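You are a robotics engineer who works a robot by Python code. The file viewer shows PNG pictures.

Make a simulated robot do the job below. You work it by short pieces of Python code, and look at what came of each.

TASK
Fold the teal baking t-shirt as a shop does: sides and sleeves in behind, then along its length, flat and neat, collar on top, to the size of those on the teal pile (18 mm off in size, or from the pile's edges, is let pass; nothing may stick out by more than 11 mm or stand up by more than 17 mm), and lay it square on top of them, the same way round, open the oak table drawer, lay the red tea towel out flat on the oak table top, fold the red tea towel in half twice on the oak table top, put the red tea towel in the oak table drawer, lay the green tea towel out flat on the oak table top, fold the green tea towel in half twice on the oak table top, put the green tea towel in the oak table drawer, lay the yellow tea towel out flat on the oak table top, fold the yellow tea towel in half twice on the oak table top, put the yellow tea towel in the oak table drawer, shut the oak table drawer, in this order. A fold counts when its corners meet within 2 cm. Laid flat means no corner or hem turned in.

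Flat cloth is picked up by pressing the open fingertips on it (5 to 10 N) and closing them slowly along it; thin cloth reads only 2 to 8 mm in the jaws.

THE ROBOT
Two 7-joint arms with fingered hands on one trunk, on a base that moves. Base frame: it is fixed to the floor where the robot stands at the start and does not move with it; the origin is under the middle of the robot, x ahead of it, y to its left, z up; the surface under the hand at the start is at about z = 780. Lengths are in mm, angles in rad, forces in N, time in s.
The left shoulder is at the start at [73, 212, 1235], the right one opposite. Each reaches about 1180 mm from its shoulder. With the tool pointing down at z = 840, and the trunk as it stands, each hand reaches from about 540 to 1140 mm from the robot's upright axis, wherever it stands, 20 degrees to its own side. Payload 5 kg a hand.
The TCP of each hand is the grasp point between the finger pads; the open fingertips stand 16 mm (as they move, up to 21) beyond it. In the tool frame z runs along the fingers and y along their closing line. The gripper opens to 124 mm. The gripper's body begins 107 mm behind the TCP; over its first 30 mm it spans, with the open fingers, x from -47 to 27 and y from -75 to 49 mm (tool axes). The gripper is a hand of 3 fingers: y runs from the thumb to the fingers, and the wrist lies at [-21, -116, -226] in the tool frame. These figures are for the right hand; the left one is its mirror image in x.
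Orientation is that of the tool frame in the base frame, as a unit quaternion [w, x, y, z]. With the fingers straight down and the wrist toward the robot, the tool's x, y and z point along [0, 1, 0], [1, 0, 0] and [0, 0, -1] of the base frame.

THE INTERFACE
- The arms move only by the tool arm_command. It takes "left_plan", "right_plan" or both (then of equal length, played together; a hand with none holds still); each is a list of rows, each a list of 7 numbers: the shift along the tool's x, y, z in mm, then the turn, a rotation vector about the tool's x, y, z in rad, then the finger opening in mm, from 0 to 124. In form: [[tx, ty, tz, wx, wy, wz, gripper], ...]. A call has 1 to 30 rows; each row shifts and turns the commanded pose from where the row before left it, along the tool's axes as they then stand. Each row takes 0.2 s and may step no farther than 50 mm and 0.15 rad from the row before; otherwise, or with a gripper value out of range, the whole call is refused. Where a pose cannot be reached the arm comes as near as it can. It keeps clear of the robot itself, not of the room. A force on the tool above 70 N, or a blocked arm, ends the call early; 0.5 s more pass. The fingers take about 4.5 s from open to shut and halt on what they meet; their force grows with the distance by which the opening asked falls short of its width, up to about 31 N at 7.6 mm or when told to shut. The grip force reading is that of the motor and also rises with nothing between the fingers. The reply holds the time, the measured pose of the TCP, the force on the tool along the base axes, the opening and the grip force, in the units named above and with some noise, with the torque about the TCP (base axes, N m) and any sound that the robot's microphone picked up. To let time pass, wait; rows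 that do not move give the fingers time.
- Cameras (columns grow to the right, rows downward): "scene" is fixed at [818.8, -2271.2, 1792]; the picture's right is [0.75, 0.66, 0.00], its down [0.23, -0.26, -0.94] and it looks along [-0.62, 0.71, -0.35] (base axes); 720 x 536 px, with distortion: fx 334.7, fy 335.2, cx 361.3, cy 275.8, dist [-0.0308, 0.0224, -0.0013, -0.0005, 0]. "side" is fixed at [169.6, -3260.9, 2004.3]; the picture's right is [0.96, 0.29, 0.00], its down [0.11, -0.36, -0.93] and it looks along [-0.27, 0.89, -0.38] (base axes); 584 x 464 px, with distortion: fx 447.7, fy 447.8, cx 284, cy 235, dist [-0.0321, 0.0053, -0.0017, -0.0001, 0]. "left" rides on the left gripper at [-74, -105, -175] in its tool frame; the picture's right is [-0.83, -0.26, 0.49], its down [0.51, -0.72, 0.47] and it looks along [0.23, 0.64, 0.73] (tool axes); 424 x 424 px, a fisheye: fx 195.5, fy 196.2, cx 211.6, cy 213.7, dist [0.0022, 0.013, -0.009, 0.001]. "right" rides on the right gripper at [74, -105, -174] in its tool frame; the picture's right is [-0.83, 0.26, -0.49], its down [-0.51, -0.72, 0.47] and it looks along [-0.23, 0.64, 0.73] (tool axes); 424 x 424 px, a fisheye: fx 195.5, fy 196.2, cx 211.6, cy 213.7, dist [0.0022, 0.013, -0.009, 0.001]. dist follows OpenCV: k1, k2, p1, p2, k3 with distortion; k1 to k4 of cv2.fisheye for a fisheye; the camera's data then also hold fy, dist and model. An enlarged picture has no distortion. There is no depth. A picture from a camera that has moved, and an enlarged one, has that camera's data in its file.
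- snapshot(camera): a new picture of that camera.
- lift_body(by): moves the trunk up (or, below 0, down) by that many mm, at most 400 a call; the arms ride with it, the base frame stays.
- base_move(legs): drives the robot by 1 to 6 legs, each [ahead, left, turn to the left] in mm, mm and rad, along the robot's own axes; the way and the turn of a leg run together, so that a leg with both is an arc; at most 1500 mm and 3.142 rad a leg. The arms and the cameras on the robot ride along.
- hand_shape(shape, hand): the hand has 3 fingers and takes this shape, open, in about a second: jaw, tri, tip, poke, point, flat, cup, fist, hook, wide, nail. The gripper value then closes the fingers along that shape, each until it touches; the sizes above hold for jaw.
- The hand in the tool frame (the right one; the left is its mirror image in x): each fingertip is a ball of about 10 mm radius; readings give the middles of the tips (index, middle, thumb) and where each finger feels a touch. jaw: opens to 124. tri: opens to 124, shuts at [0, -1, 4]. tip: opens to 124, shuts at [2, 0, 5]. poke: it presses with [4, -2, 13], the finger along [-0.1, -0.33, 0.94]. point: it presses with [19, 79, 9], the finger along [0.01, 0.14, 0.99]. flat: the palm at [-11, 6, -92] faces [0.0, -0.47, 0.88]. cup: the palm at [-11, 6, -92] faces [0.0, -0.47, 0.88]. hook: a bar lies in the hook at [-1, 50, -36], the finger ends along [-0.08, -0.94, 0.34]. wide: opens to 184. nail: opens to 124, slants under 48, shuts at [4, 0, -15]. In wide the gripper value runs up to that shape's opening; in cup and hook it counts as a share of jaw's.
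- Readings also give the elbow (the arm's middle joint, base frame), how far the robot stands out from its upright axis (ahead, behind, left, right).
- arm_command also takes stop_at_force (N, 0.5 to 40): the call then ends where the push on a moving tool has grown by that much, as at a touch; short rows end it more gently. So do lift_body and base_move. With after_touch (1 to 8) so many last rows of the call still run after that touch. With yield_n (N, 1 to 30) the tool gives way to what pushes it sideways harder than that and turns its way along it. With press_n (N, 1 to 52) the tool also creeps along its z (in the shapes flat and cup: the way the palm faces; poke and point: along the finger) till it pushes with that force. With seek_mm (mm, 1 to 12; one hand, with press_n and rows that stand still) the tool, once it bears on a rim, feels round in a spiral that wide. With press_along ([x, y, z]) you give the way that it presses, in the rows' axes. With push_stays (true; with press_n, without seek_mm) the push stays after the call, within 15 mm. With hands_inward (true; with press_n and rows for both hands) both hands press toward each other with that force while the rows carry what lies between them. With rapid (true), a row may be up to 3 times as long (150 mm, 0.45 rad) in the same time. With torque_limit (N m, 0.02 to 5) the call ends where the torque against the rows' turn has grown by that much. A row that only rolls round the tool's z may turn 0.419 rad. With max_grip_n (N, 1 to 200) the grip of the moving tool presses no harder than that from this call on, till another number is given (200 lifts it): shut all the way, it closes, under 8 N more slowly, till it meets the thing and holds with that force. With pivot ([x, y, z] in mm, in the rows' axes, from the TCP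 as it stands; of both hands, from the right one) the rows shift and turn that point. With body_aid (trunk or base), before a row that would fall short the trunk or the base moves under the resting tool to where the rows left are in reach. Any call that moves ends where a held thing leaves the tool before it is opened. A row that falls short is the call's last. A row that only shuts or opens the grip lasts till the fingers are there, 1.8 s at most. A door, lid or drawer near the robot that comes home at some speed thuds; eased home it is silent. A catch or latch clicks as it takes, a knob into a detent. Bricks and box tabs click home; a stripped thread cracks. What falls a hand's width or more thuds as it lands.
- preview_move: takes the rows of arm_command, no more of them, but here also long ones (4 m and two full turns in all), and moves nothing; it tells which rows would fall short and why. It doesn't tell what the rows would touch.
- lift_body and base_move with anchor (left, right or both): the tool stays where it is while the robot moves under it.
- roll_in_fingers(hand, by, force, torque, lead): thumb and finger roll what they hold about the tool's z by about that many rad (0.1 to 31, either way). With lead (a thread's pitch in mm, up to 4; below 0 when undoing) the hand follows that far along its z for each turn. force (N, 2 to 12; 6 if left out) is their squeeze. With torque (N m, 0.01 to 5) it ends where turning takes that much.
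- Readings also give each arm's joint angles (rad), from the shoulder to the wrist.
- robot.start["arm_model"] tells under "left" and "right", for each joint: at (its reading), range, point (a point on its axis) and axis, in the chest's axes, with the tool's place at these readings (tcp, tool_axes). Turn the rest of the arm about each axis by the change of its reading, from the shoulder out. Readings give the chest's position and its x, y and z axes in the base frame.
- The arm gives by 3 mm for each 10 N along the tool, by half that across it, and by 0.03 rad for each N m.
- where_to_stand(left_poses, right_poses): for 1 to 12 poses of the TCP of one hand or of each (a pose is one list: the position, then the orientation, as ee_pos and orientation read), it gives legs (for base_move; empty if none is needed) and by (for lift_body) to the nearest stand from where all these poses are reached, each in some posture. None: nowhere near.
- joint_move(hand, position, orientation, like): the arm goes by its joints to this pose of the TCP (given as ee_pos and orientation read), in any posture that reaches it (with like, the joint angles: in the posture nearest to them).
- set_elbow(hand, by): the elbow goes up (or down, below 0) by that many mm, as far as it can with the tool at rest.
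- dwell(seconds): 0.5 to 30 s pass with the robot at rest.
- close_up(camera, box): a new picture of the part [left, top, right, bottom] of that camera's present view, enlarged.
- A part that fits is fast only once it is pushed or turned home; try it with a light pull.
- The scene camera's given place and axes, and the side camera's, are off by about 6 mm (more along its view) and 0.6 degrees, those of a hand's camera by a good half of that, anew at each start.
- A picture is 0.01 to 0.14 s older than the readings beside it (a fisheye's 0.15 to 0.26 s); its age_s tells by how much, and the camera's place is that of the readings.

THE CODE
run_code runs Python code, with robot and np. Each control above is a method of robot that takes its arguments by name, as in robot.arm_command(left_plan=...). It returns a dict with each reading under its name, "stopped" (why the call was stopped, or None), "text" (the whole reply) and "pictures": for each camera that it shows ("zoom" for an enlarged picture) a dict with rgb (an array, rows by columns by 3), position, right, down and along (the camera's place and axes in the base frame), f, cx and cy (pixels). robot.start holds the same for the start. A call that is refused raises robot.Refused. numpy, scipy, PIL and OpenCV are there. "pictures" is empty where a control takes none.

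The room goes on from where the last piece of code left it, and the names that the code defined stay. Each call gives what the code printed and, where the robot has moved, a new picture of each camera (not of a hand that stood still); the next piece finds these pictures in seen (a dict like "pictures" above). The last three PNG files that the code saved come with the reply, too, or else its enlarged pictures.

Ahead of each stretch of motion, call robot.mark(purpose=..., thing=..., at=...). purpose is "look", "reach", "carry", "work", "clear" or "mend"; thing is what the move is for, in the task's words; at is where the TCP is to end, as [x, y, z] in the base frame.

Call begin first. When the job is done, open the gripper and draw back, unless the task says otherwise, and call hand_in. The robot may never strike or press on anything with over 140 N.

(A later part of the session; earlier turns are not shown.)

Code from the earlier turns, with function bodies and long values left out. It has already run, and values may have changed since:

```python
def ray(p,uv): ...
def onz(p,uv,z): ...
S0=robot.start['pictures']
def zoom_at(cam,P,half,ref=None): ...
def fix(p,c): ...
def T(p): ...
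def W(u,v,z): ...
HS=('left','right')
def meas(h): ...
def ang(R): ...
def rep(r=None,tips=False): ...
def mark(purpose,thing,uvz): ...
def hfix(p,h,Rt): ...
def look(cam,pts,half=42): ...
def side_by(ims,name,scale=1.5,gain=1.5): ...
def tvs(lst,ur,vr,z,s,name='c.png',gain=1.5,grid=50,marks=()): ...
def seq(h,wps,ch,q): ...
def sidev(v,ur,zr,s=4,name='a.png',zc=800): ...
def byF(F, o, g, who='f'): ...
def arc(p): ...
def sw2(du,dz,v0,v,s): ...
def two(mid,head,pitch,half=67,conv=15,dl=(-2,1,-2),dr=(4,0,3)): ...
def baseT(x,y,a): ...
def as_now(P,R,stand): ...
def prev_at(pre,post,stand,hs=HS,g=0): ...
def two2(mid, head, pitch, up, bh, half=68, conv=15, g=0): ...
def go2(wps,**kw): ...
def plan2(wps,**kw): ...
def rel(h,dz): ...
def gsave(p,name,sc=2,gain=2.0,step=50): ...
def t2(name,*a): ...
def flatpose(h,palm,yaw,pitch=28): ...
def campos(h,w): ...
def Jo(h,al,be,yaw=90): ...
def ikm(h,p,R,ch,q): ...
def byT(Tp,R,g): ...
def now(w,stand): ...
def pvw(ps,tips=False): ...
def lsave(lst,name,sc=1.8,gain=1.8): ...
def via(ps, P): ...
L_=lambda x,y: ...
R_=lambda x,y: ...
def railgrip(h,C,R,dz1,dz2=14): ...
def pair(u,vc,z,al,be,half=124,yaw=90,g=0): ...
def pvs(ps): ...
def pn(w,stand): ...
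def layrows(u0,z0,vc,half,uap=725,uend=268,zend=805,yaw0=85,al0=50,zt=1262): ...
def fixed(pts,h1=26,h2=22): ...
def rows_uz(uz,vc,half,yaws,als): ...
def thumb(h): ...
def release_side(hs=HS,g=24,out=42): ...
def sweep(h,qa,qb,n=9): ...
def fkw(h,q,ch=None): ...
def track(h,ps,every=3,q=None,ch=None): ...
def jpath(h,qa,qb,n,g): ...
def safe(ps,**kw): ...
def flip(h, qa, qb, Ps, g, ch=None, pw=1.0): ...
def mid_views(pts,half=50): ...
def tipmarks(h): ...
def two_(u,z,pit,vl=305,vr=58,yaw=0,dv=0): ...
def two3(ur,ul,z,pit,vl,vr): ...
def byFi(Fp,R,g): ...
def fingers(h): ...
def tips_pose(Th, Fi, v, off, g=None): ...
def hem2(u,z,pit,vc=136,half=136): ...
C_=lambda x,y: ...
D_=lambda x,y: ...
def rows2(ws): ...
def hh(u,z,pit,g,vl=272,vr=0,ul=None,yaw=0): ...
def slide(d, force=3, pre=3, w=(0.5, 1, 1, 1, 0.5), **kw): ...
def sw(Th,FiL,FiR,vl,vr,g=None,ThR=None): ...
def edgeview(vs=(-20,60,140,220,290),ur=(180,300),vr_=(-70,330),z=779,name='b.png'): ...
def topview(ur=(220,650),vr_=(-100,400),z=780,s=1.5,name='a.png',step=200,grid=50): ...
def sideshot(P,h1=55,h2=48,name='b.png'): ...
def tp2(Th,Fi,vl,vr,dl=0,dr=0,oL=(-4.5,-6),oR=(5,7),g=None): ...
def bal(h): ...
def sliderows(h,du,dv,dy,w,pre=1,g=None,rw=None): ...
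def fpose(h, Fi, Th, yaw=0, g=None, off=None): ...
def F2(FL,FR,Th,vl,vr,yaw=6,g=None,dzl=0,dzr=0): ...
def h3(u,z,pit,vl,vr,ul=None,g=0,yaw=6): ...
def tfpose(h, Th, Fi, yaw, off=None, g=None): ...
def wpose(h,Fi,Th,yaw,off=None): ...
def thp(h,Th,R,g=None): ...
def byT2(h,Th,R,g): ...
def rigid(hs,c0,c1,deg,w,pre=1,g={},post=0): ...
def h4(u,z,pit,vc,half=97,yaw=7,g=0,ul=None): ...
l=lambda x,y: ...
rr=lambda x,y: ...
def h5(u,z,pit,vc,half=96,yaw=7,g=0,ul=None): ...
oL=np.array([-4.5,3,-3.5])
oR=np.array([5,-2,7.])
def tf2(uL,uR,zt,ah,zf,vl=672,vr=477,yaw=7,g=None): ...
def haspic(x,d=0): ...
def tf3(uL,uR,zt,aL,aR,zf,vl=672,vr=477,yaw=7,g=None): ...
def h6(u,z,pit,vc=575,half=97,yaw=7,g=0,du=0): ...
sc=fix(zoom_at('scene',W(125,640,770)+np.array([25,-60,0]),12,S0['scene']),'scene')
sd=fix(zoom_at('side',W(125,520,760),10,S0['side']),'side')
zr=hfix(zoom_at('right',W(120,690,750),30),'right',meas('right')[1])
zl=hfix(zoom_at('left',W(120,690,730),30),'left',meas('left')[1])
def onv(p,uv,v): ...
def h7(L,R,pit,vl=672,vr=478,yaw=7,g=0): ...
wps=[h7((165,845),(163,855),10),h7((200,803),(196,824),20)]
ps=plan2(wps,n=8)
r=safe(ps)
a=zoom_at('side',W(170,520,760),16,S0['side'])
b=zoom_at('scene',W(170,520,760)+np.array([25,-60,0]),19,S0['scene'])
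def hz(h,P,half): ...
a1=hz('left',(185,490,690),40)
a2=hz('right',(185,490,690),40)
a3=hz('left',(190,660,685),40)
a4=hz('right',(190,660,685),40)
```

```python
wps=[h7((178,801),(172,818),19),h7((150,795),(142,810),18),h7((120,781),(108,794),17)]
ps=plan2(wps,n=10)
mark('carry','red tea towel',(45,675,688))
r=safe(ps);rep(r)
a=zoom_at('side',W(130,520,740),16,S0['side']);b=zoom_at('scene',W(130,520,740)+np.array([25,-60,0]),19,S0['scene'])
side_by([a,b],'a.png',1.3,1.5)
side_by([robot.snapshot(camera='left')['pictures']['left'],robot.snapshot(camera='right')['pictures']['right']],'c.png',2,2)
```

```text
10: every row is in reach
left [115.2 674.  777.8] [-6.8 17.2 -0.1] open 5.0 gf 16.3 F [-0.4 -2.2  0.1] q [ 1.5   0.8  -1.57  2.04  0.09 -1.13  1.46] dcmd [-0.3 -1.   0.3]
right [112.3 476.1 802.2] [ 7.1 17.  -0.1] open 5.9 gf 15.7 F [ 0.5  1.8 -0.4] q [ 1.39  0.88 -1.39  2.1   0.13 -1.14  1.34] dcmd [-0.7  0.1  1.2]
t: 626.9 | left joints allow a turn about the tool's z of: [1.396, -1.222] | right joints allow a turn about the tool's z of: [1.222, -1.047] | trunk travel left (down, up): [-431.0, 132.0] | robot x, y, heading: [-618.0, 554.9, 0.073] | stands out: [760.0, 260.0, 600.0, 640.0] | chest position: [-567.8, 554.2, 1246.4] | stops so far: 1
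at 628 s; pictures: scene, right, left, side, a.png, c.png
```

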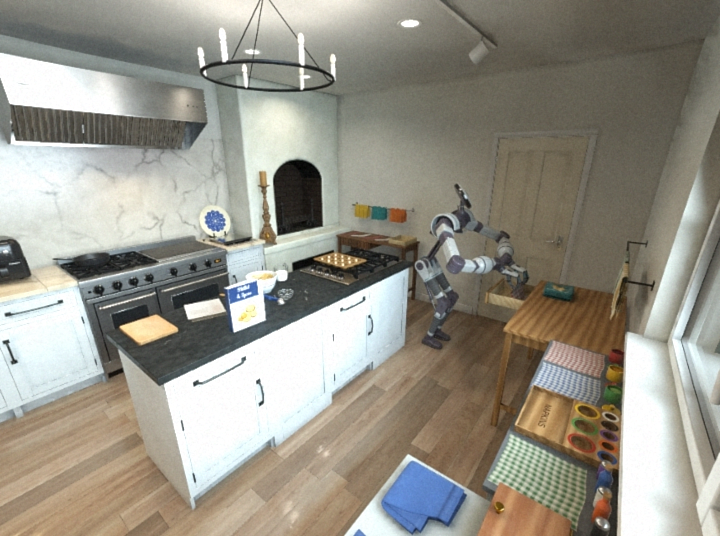

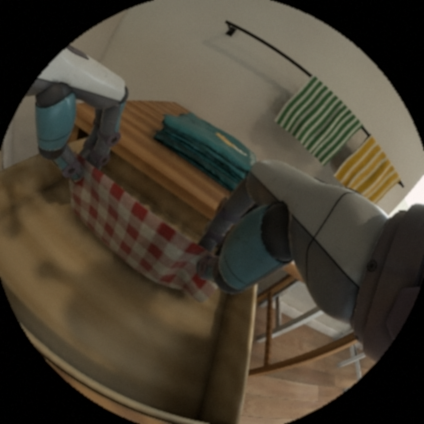

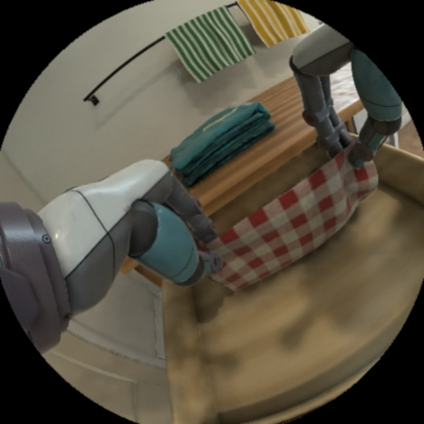

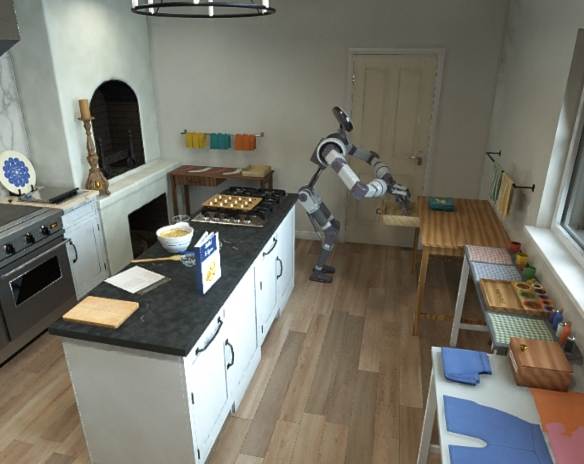

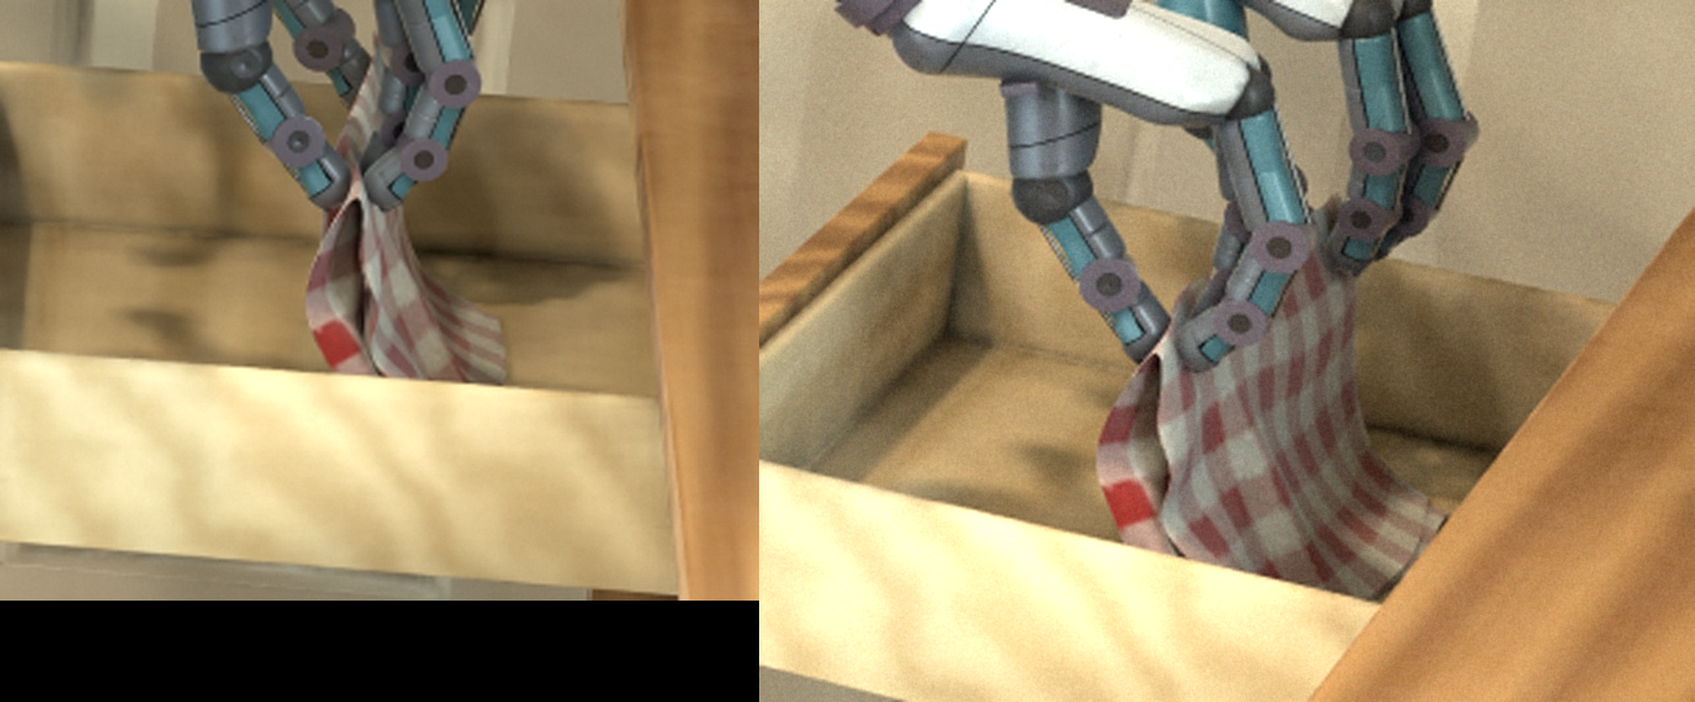

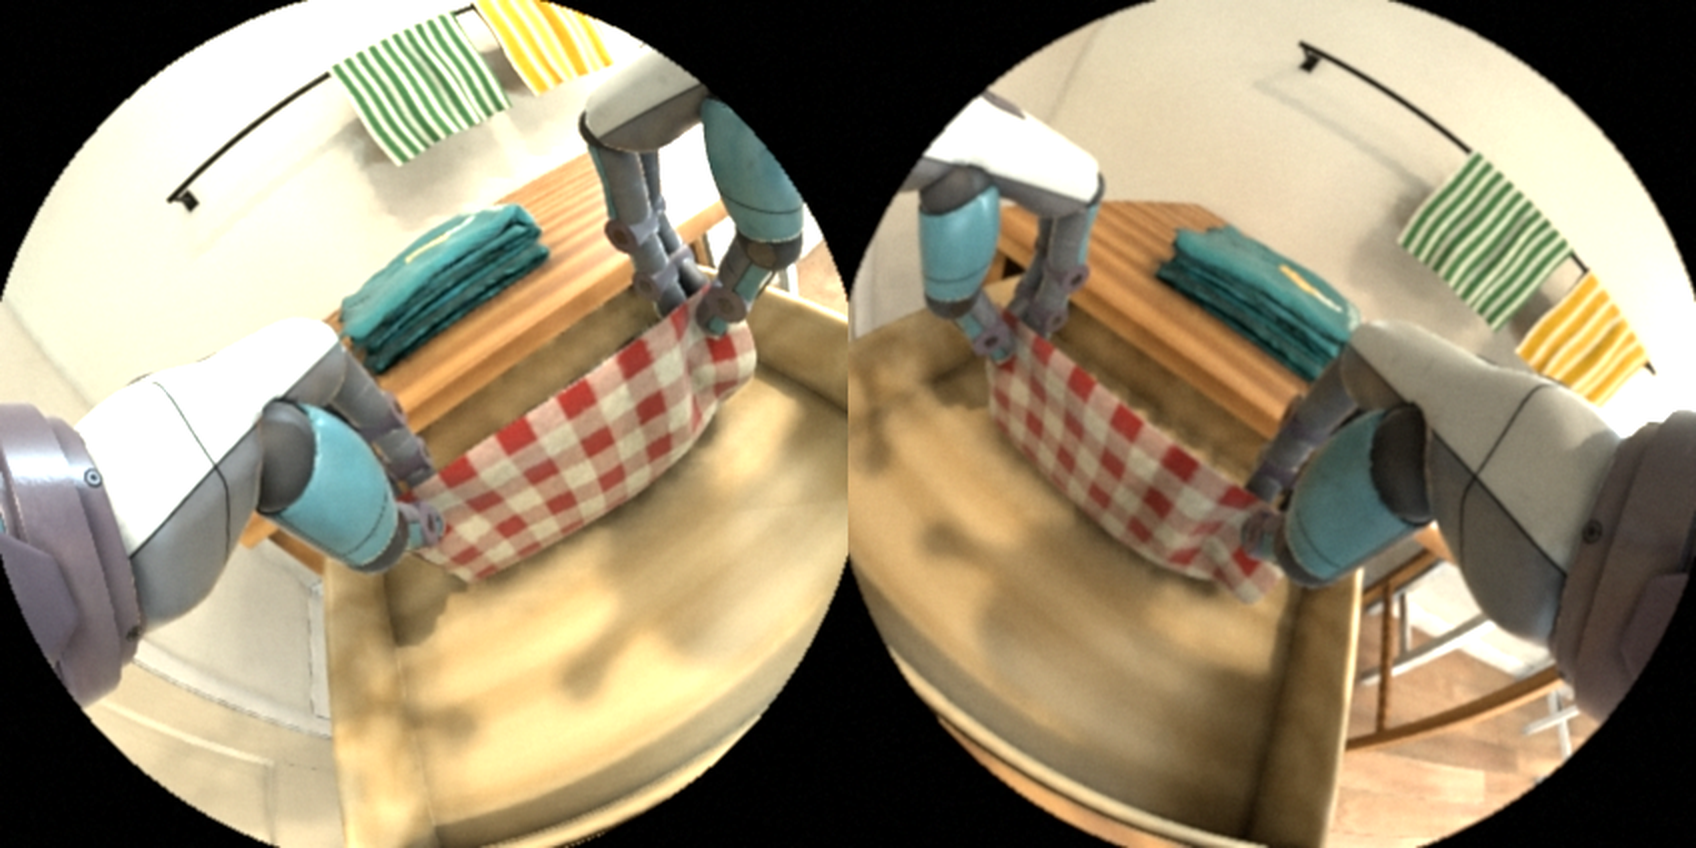

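```python
wps=[h7((86,766),(72,777),16,vl=671,vr=479),h7((54,735),(37,740),13,vl=670.5,vr=479),h7((31,692),(13,690),9,vl=670.5,vr=479)]
ps=plan2(wps,n=10)
for h in HS: track(h,ps[h],5)
r=safe(ps);rep(r)
a=zoom_at('side',W(70,600,700),16,S0['side']);b=zoom_at('scene',W(70,600,700)+np.array([25,-60,0]),19,S0['scene'])
side_by([a,b],'a.png',1.3,1.5)
side_by([robot.snapshot(camera='left')['pictures']['left'],robot.snapshot(camera='right')['pictures']['right']],'c.png',2,2)
pts=[W(u,v,672) for u in(60,150) for v in(460,575,690)]
LL=look('left',pts,40);LR=look('right',pts,40)
tvs([LL,LR],(-20,200),(420,730),672,2.7,'b.png',gain=2.3,grid=20)
```

```text
l [ 58. 674. 742.] [-7. 14. -0.] [ 1.41  0.82 -1.56  2.1   0.06 -1.18  1.46] 0 [-240. 1130. 1030.]
    l [ 26. 674. 688.] [-7.  9.  0.] [ 1.33  0.8  -1.56  2.06  0.06 -1.17  1.45] 0 [-250. 1120. 1000.]
    r [ 50. 477. 758.] [ 7. 14.  0.] [ 1.29  0.9  -1.41  2.16  0.07 -1.18  1.38] 0 [-270.   30. 1020.]
    r [ 18. 477. 697.] [ 7.  9. -0.] [ 1.21  0.88 -1.42  2.11  0.06 -1.16  1.38] 0 [-280.   30.  990.]
10: every row is in reach
left [ 25.6 673.4 688.2] [-6.8  9.1 -0. ] open 4.8 gf 16.4 F [-0.7 -1.   0.2] q [ 1.39  0.8  -1.64  2.07  0.06 -1.17  1.5 ] dcmd [-0.9 -0.1 -0.3]
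right [ 17.9 477.2 698.3] [ 6.9  9.  -0.1] open 5.9 gf 15.8 F [ 0.4  0.3 -0.1] q [ 1.26  0.88 -1.48  2.12  0.06 -1.16  1.42] dcmd [-0.1  0.2  1.3]
t: 632.5 | left joints allow a turn about the tool's z of: [1.396, -1.222] | right joints allow a turn about the tool's z of: [1.222, -1.222] | trunk travel left (down, up): [-431.0, 132.0] | robot x, y, heading: [-618.0, 554.9, 0.073] | stands out: [680.0, 260.0, 610.0, 640.0] | chest position: [-567.7, 554.3, 1245.9] | stops so far: 1
at 633 s; pictures: scene, right, left, side, a.png, c.png, b.png
```

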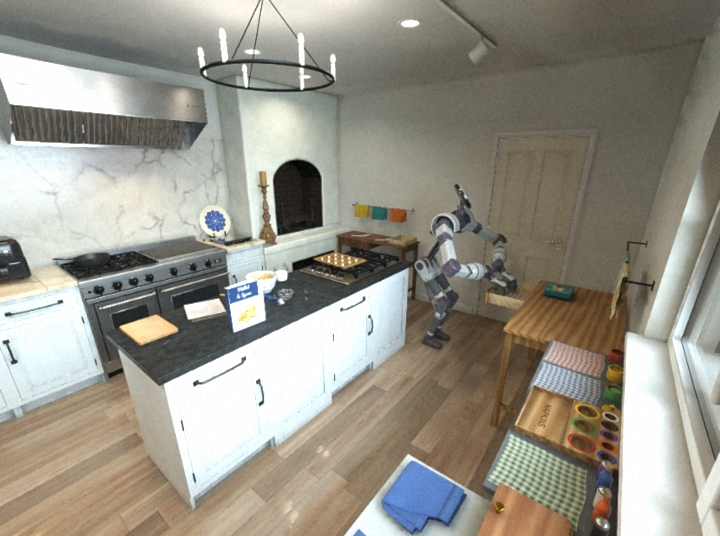

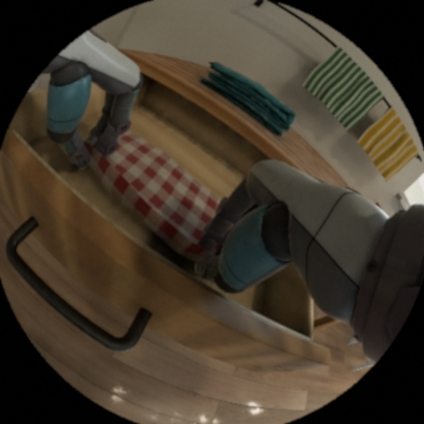

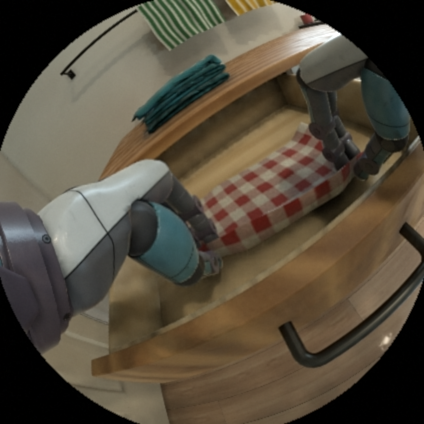

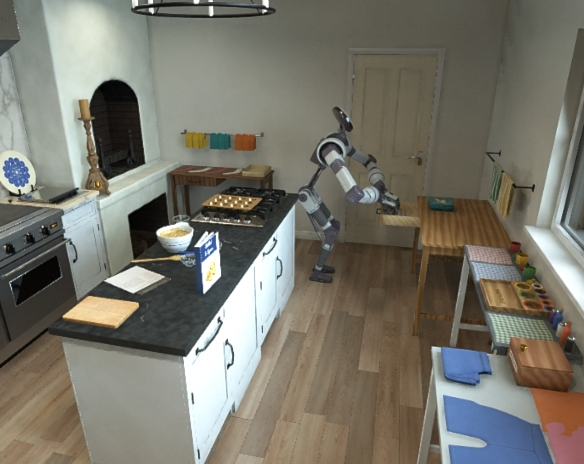

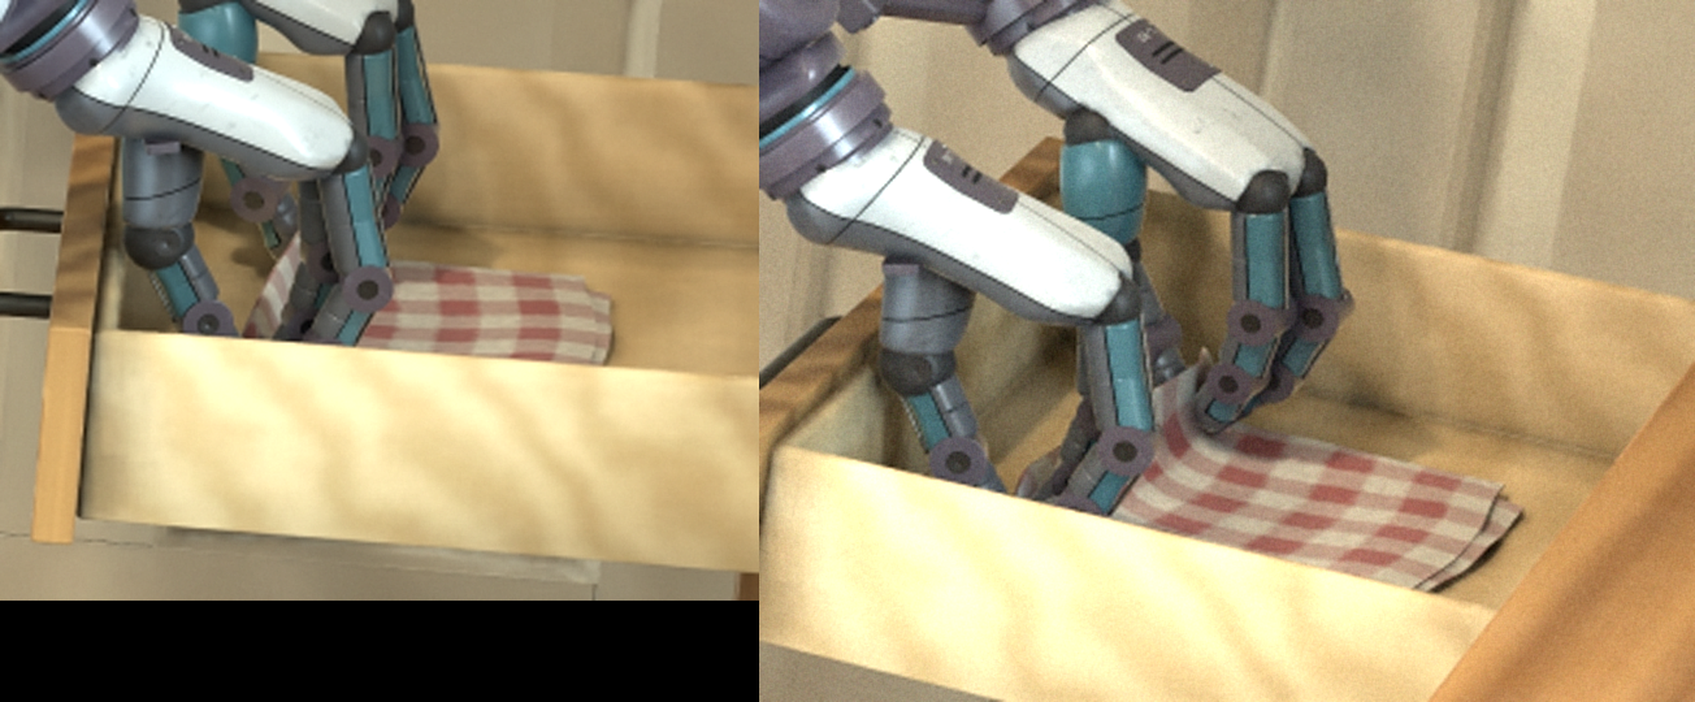

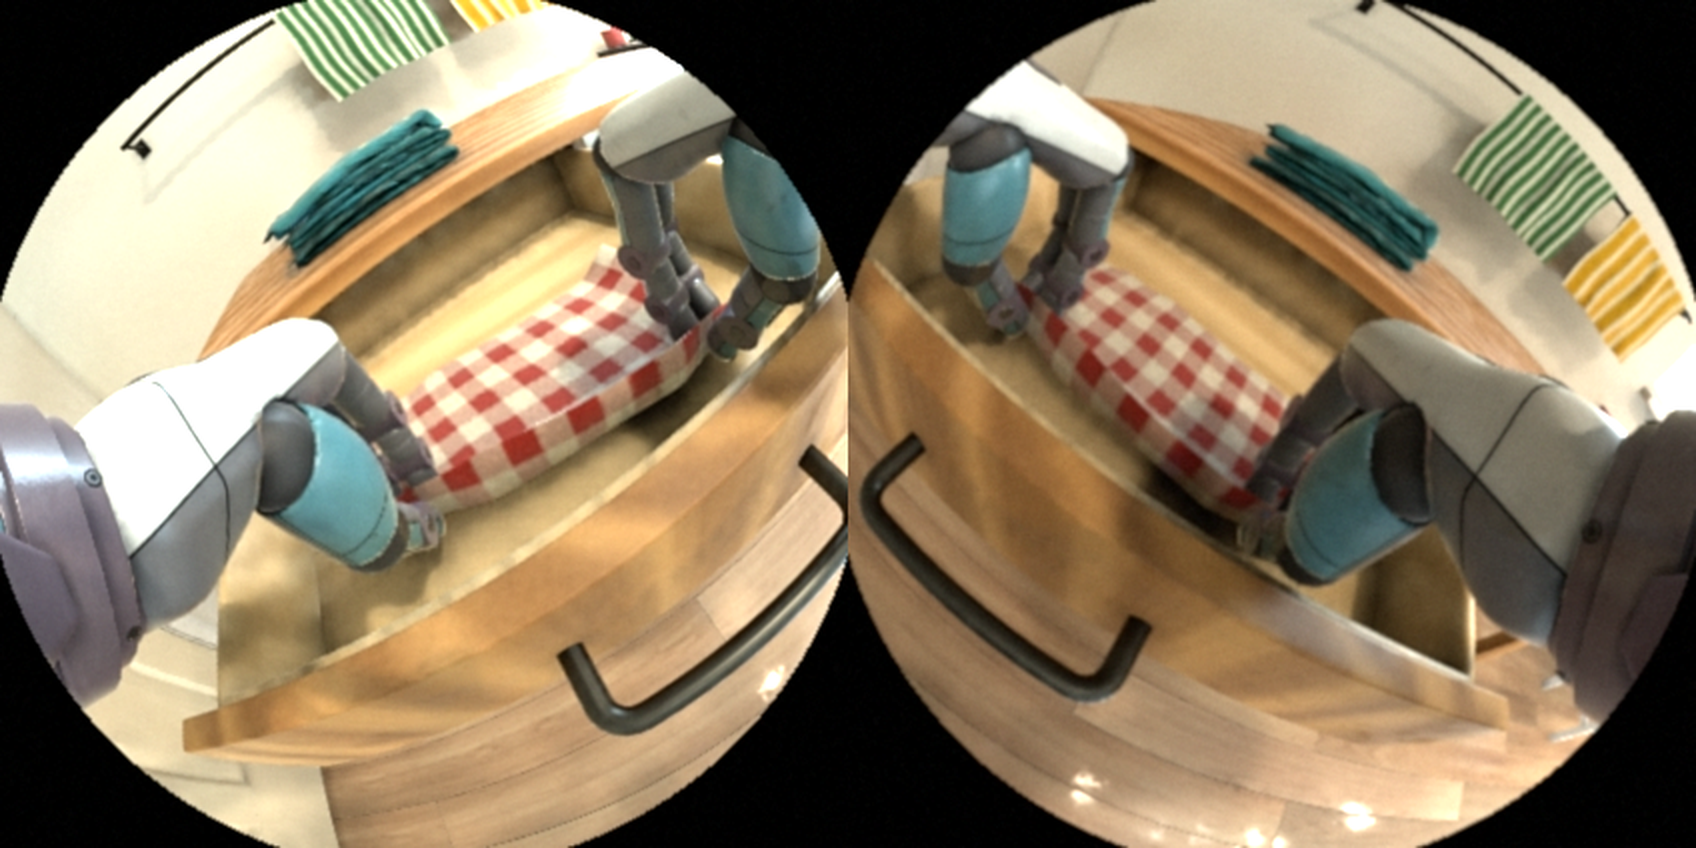

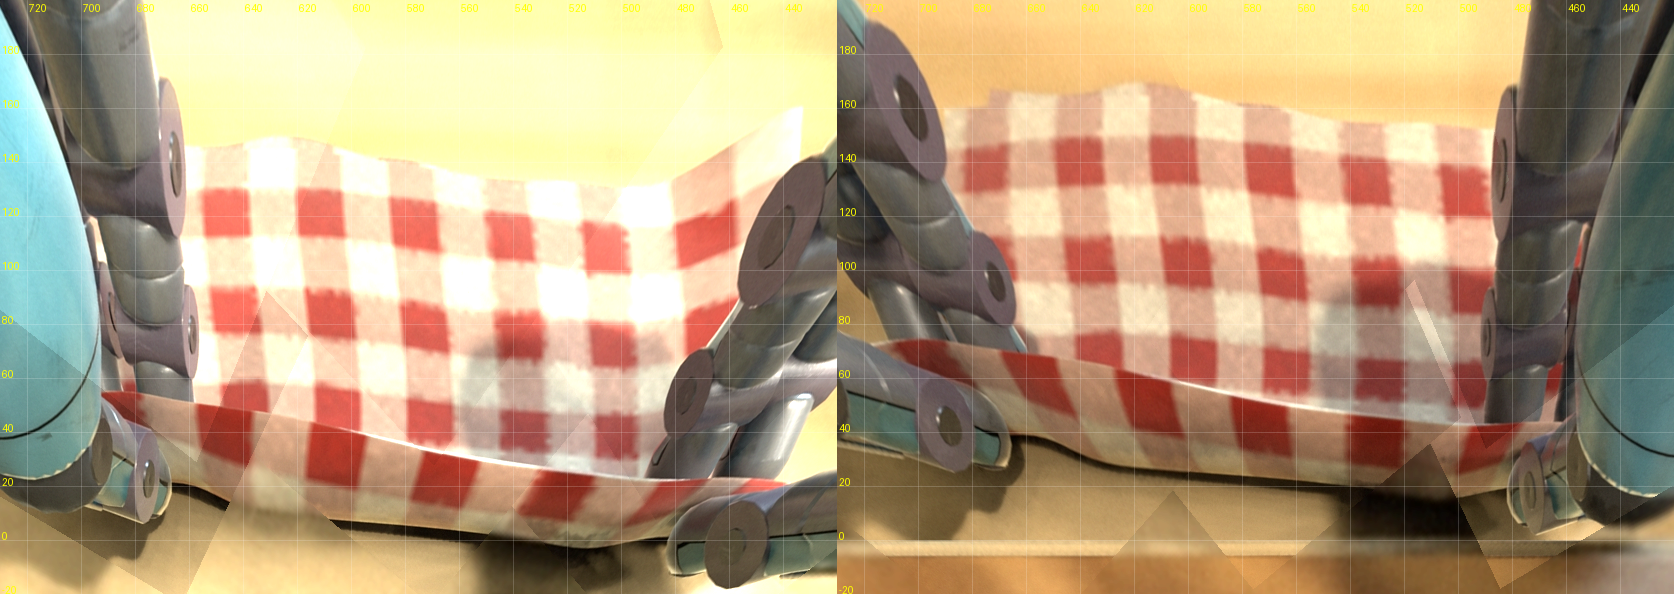

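```python
sc=fix(zoom_at('scene',W(130,670,672)+np.array([25,-60,0]),7,S0['scene']),'scene');sd=fix(zoom_at('side',W(120,660,672),7,S0['side']),'side')
lsave([sc],'a.png',2,1.5);lsave([sd],'b.png',2.2,1.5)
a1=hz('left',(25,660,680),30);a2=hz('right',(25,660,680),22)
lsave([a1,a2],'c.png',2,2.6)
```

```text
at 633 s; pictures: a.png, b.png, c.png
```

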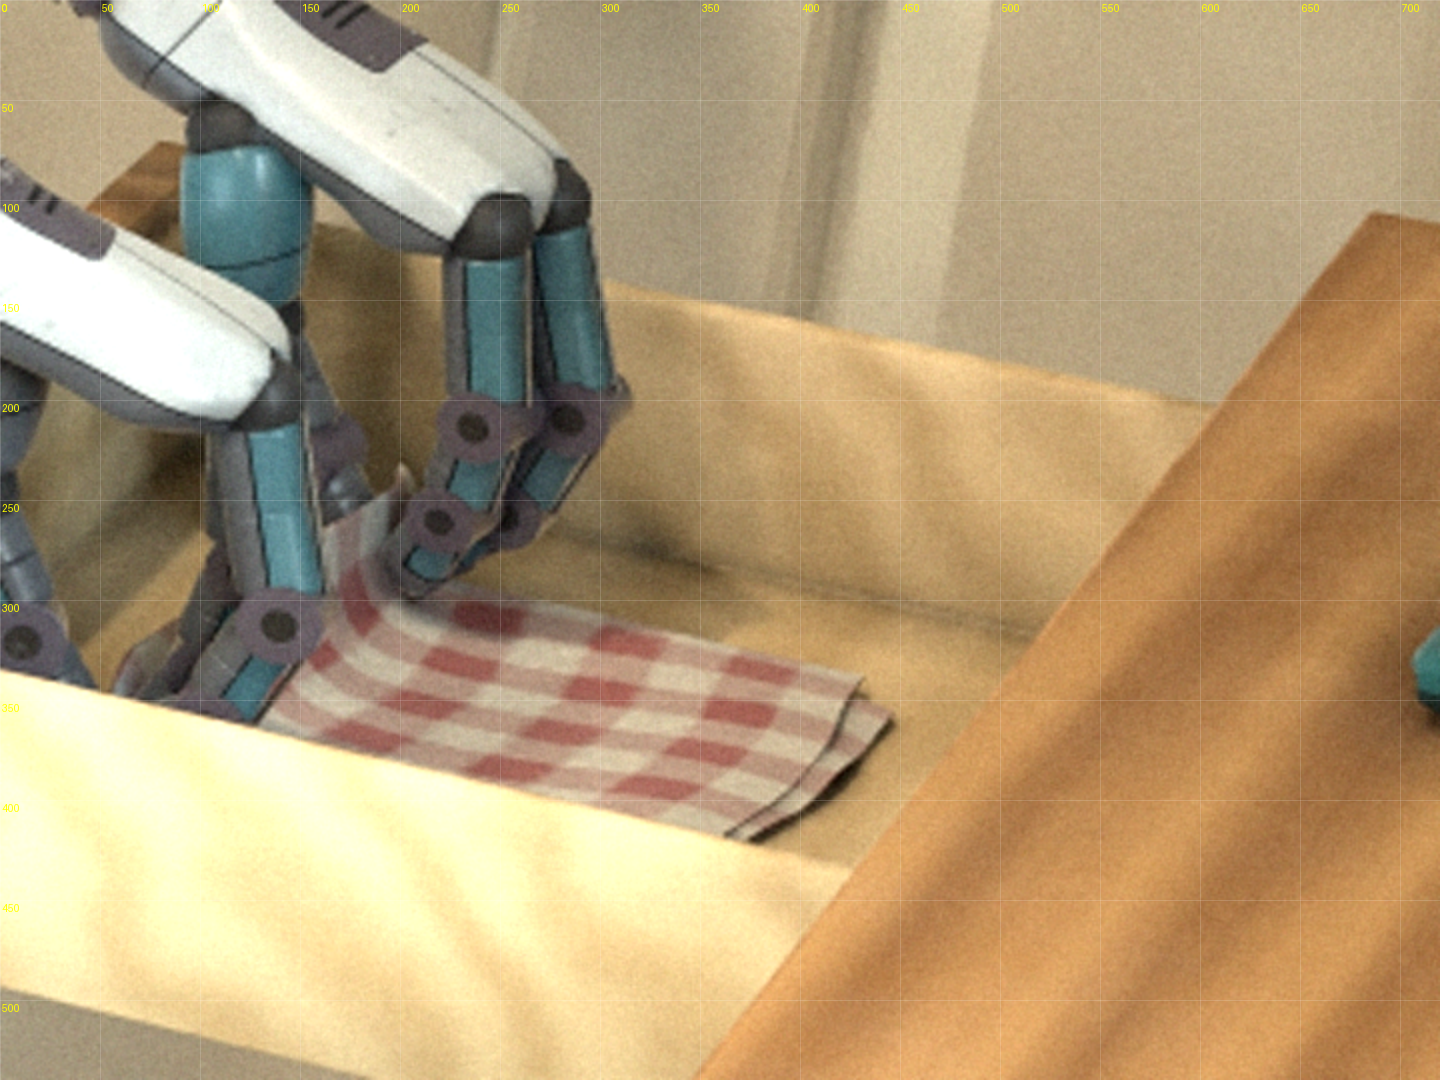

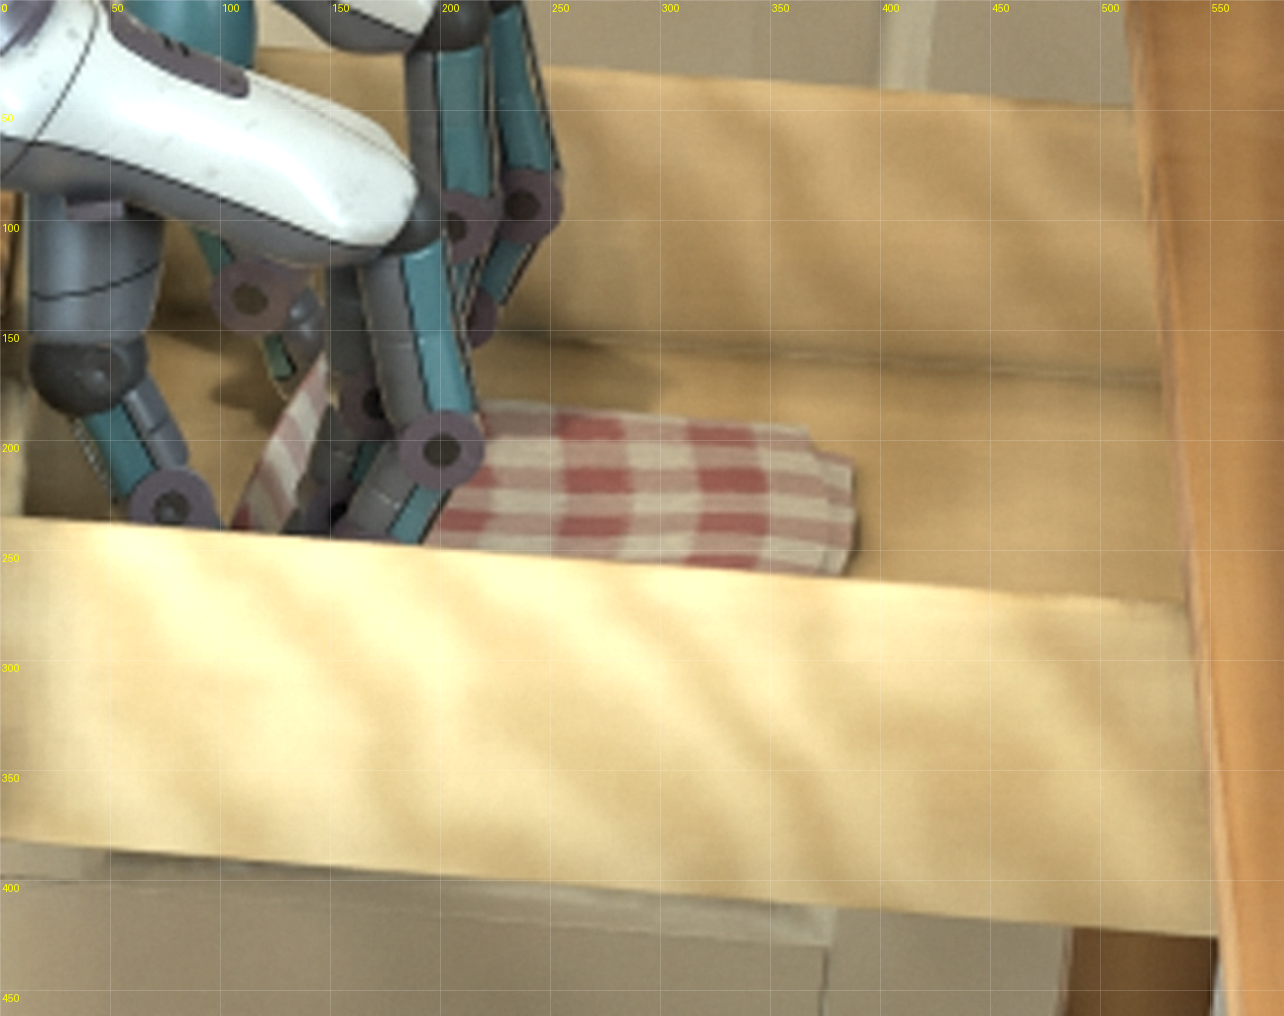

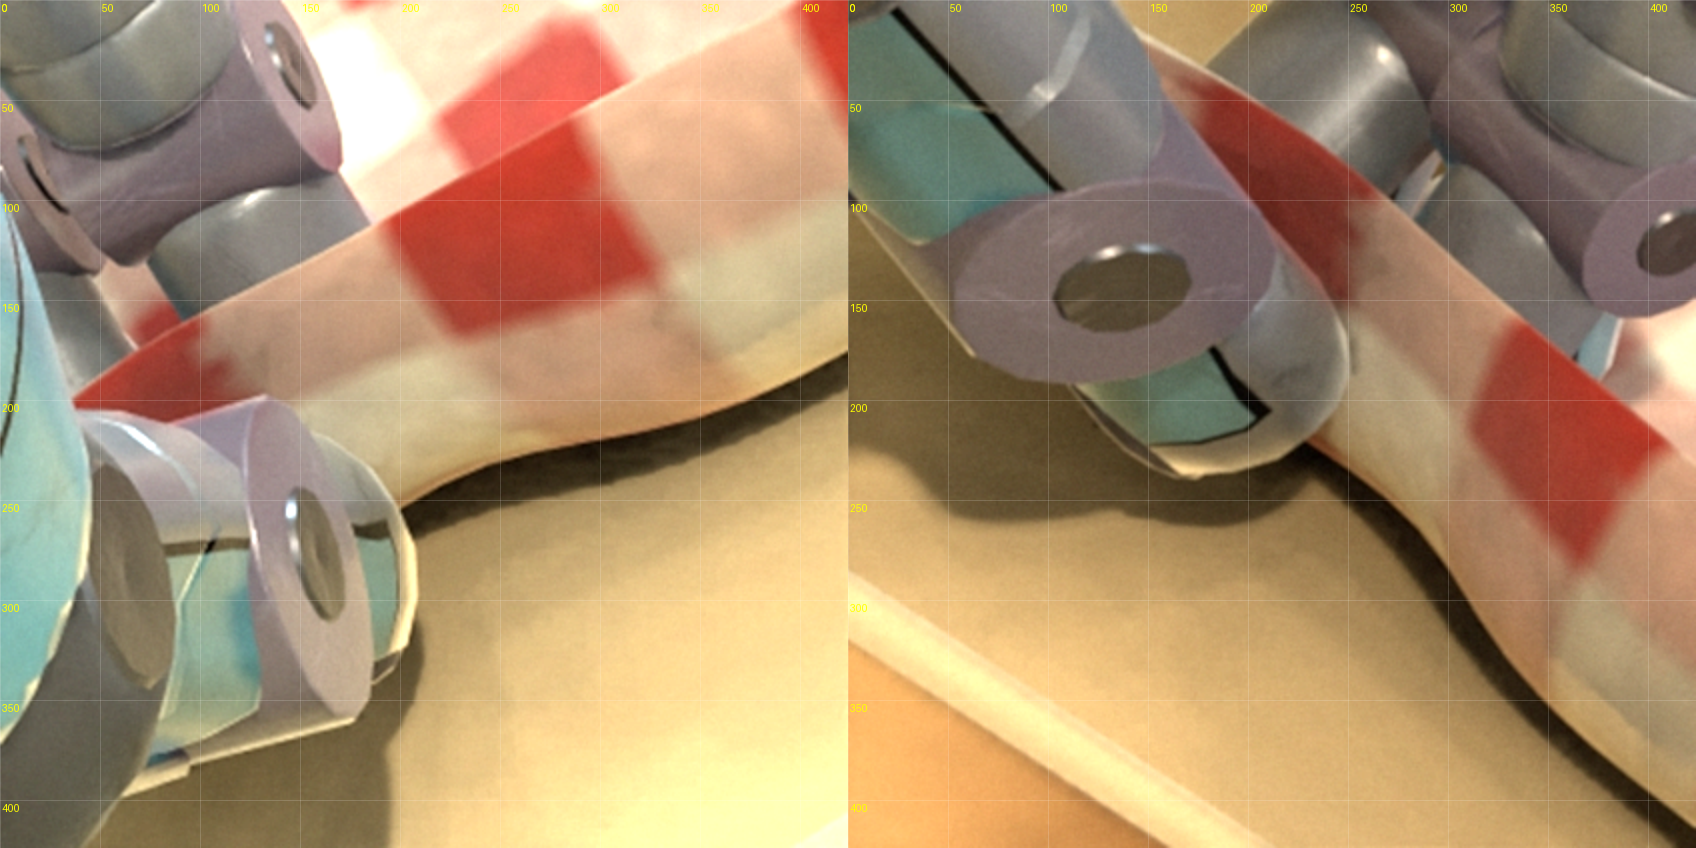

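```python
t2('top outer',(sc,(431,339)),(sd,(366,194)));t2('top inner',(sc,(445,357)),(sd,(387,208)))
print(T(onz(sc,(431,339),674)).round(),T(onz(sd,(366,194),674)).round(),T(onz(sc,(445,357),670)).round(),T(onz(sd,(387,208),670)).round())
t2('8/9 a',(a1,(232,170)),(a2,(309,214)));t2('8/9 b',(a1,(331,140)),(a2,(364,287)));t2('apex a',(a1,(190,111)),(a2,(332,160)));t2('apex b',(a1,(286,57)),(a2,(409,221)))
t2('7/8',(a1,(205,250)),(a2,(240,226)))
print(thumb('left').round(),fingers('left').round())
```

```text
top outer [154.9 696.4 669.6] [0.3, 0.3]
top inner [166.9 676.7 668.4] [0.3, 0.3]
[157. 684. 674.] [154. 684. 674.] [168. 671. 670.] [167. 673. 670.]
8/9 a [ 38.3 654.4 676.8] [7.3, 7.3]
8/9 b [ 32.  636.6 675.7] [7.1, 7.1]
apex a [ 42.8 653.8 689.2] [6.4, 6.4]
apex b [ 38.3 634.2 691.7] [6.7, 6.7]
7/8 [ 39.3 669.1 661.3] [7.2, 7.2]
[ 17. 674. 684.] [ 38. 675. 686.]
at 633 s; pictures: none, as the robot has not moved
```

```python
print(fingers('left').round(1)-oL,fingers('right').round(1)-oR)
def ff(FL,FR,TL,TR,vl=671,vr=479,yaw=7,g=None): return dict(left=fpose('left',(FL[0],vl,FL[1]),TL,-yaw,g,oL),right=fpose('right',(FR[0],vr,FR[1]),TR,yaw,g,oR))
wps=[ff((42,690),(24,689),(6,692),(-9,690)),ff((35,690),(19,689),(-14,700),(-22,698)),ff((24,692),(13,692),(-26,709),(-27,706)),ff((30,730),(22,730),(-18,748),(-18,745))]
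for w in wps: print({h:(np.round(w[h][0]),ang(w[h][1]).round(),round(w[h][2])) for h in w})
wps.append(dict(left=((105,705,800),(-7,-8,0),25),right=((110,440,815),(7,-8,0),25)))
ps=plan2(wps,n=18,ts=[0,.2,.38,.52,.68,1])
for h in HS: track(h,ps[h],4)
mark('clear','red tea towel',wps[-1]['left'][0])
r=safe(ps);rep(r)
pts=[W(u,v,672) for u in(40,140) for v in(460,575,690)]
LL=look('left',pts,32);LR=look('right',pts,32)
tvs([LL,LR],(-30,200),(420,730),672,2.7,'a.png',gain=2.1,grid=20)
a1=hz('left',(140,690,672),18);a2=hz('right',(130,455,675),20)
lsave([a1,a2],'b.png',2,2.2)
sc=fix(zoom_at('scene',W(100,670,672)+np.array([25,-60,0]),7,S0['scene']),'scene');sd=fix(zoom_at('side',W(100,660,672),7,S0['side']),'side')
lsave([sc],'c.png',2,1.5)
```

```text
[ 42.3 672.3 689.2] [ 23.6 477.  688.3]
{'left': (array([ 20., 676., 692.]), array([-7., -3.,  0.]), 16), 'right': (array([ 13., 475., 701.]), array([ 7., -2.,  0.]), 13)}
{'left': (array([  7., 677., 696.]), array([ -7., -11.,   0.]), 30), 'right': (array([  4., 475., 705.]), array([  7., -12.,   0.]), 22)}
{'left': (array([ -4., 677., 701.]), array([ -7., -19.,   0.]), 33), 'right': (array([ -1., 475., 710.]), array([  7., -19.,   0.]), 22)}
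{'left': (array([  3., 677., 739.]), array([ -7., -20.,   0.]), 31), 'right': (array([  8., 475., 748.]), array([  7., -20.,   0.]), 23)}
    l [ 19. 676. 692.] [-7. -4.  0.] [ 1.45  0.78 -1.59  2.03  0.41 -1.19  1.35] 0 [-220. 1110. 1030.]
    l [ -0. 677. 698.] [ -7. -15.   0.] [ 1.49  0.76 -1.56  2.    0.67 -1.25  1.23] 0 [-210. 1110. 1040.]
    l [  4. 677. 742.] [ -7. -20.   0.] [ 1.55  0.76 -1.52  2.    0.84 -1.33  1.17] 0 [-200. 1110. 1060.]
    l [ 74. 696. 789.] [ -7. -11.  -0.] [ 1.6   0.79 -1.48  1.98  0.78 -1.27  1.14] 0 [-200. 1120. 1080.]
    l [105. 705. 800.] [-7. -8.  0.] [ 1.62  0.79 -1.46  1.93  0.77 -1.23  1.1 ] 0 [-190. 1120. 1090.]
    r [ 12. 475. 701.] [ 7. -2. -0.] [ 1.33  0.86 -1.46  2.09  0.36 -1.2   1.29] 0 [-250.   40. 1020.]
    r [  1. 475. 707.] [  7. -16.  -0.] [ 1.4   0.83 -1.44  2.02  0.68 -1.28  1.16] 0 [-230.   50. 1030.]
    r [ 10. 475. 751.] [  7. -20.   0.] [ 1.47  0.82 -1.41  2.02  0.84 -1.36  1.11] 0 [-210.   50. 1050.]
    r [ 79. 451. 802.] [  7. -11.  -0.] [ 1.53  0.86 -1.37  2.    0.79 -1.29  1.06] 0 [-210.   40. 1080.]
    r [110. 440. 815.] [ 7. -8. -0.] [ 1.55  0.87 -1.35  1.96  0.79 -1.25  1.03] 0 [-210.   40. 1080.]
18: every row is in reach
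left [104.7 704.7 799.8] [-6.9 -8.2 -0. ] open 26.2 gf 0.0 F [-0.5 -0.7 -0.6] q [ 1.68  0.79 -1.54  1.93  0.79 -1.2   1.14] dcmd [-0.3 -0.3 -0.2]
right [110.1 440.4 816.4] [ 7.  -8.3 -0.1] open 23.8 gf 0.2 F [ 0.2 -0.5  0. ] q [ 1.56  0.86 -1.36  1.95  0.8  -1.25  1.03] dcmd [0.1 0.4 1.4]
t: 637.0 | left joints allow a turn about the tool's z of: [3.84, -2.094] | right joints allow a turn about the tool's z of: [2.094, -3.84] | trunk travel left (down, up): [-431.0, 132.0] | robot x, y, heading: [-618.0, 554.9, 0.073] | stands out: [780.0, 260.0, 600.0, 640.0] | chest position: [-567.8, 554.1, 1245.7] | stops so far: 1
at 637 s; pictures: scene, right, left, side, a.png, b.png, c.png
```

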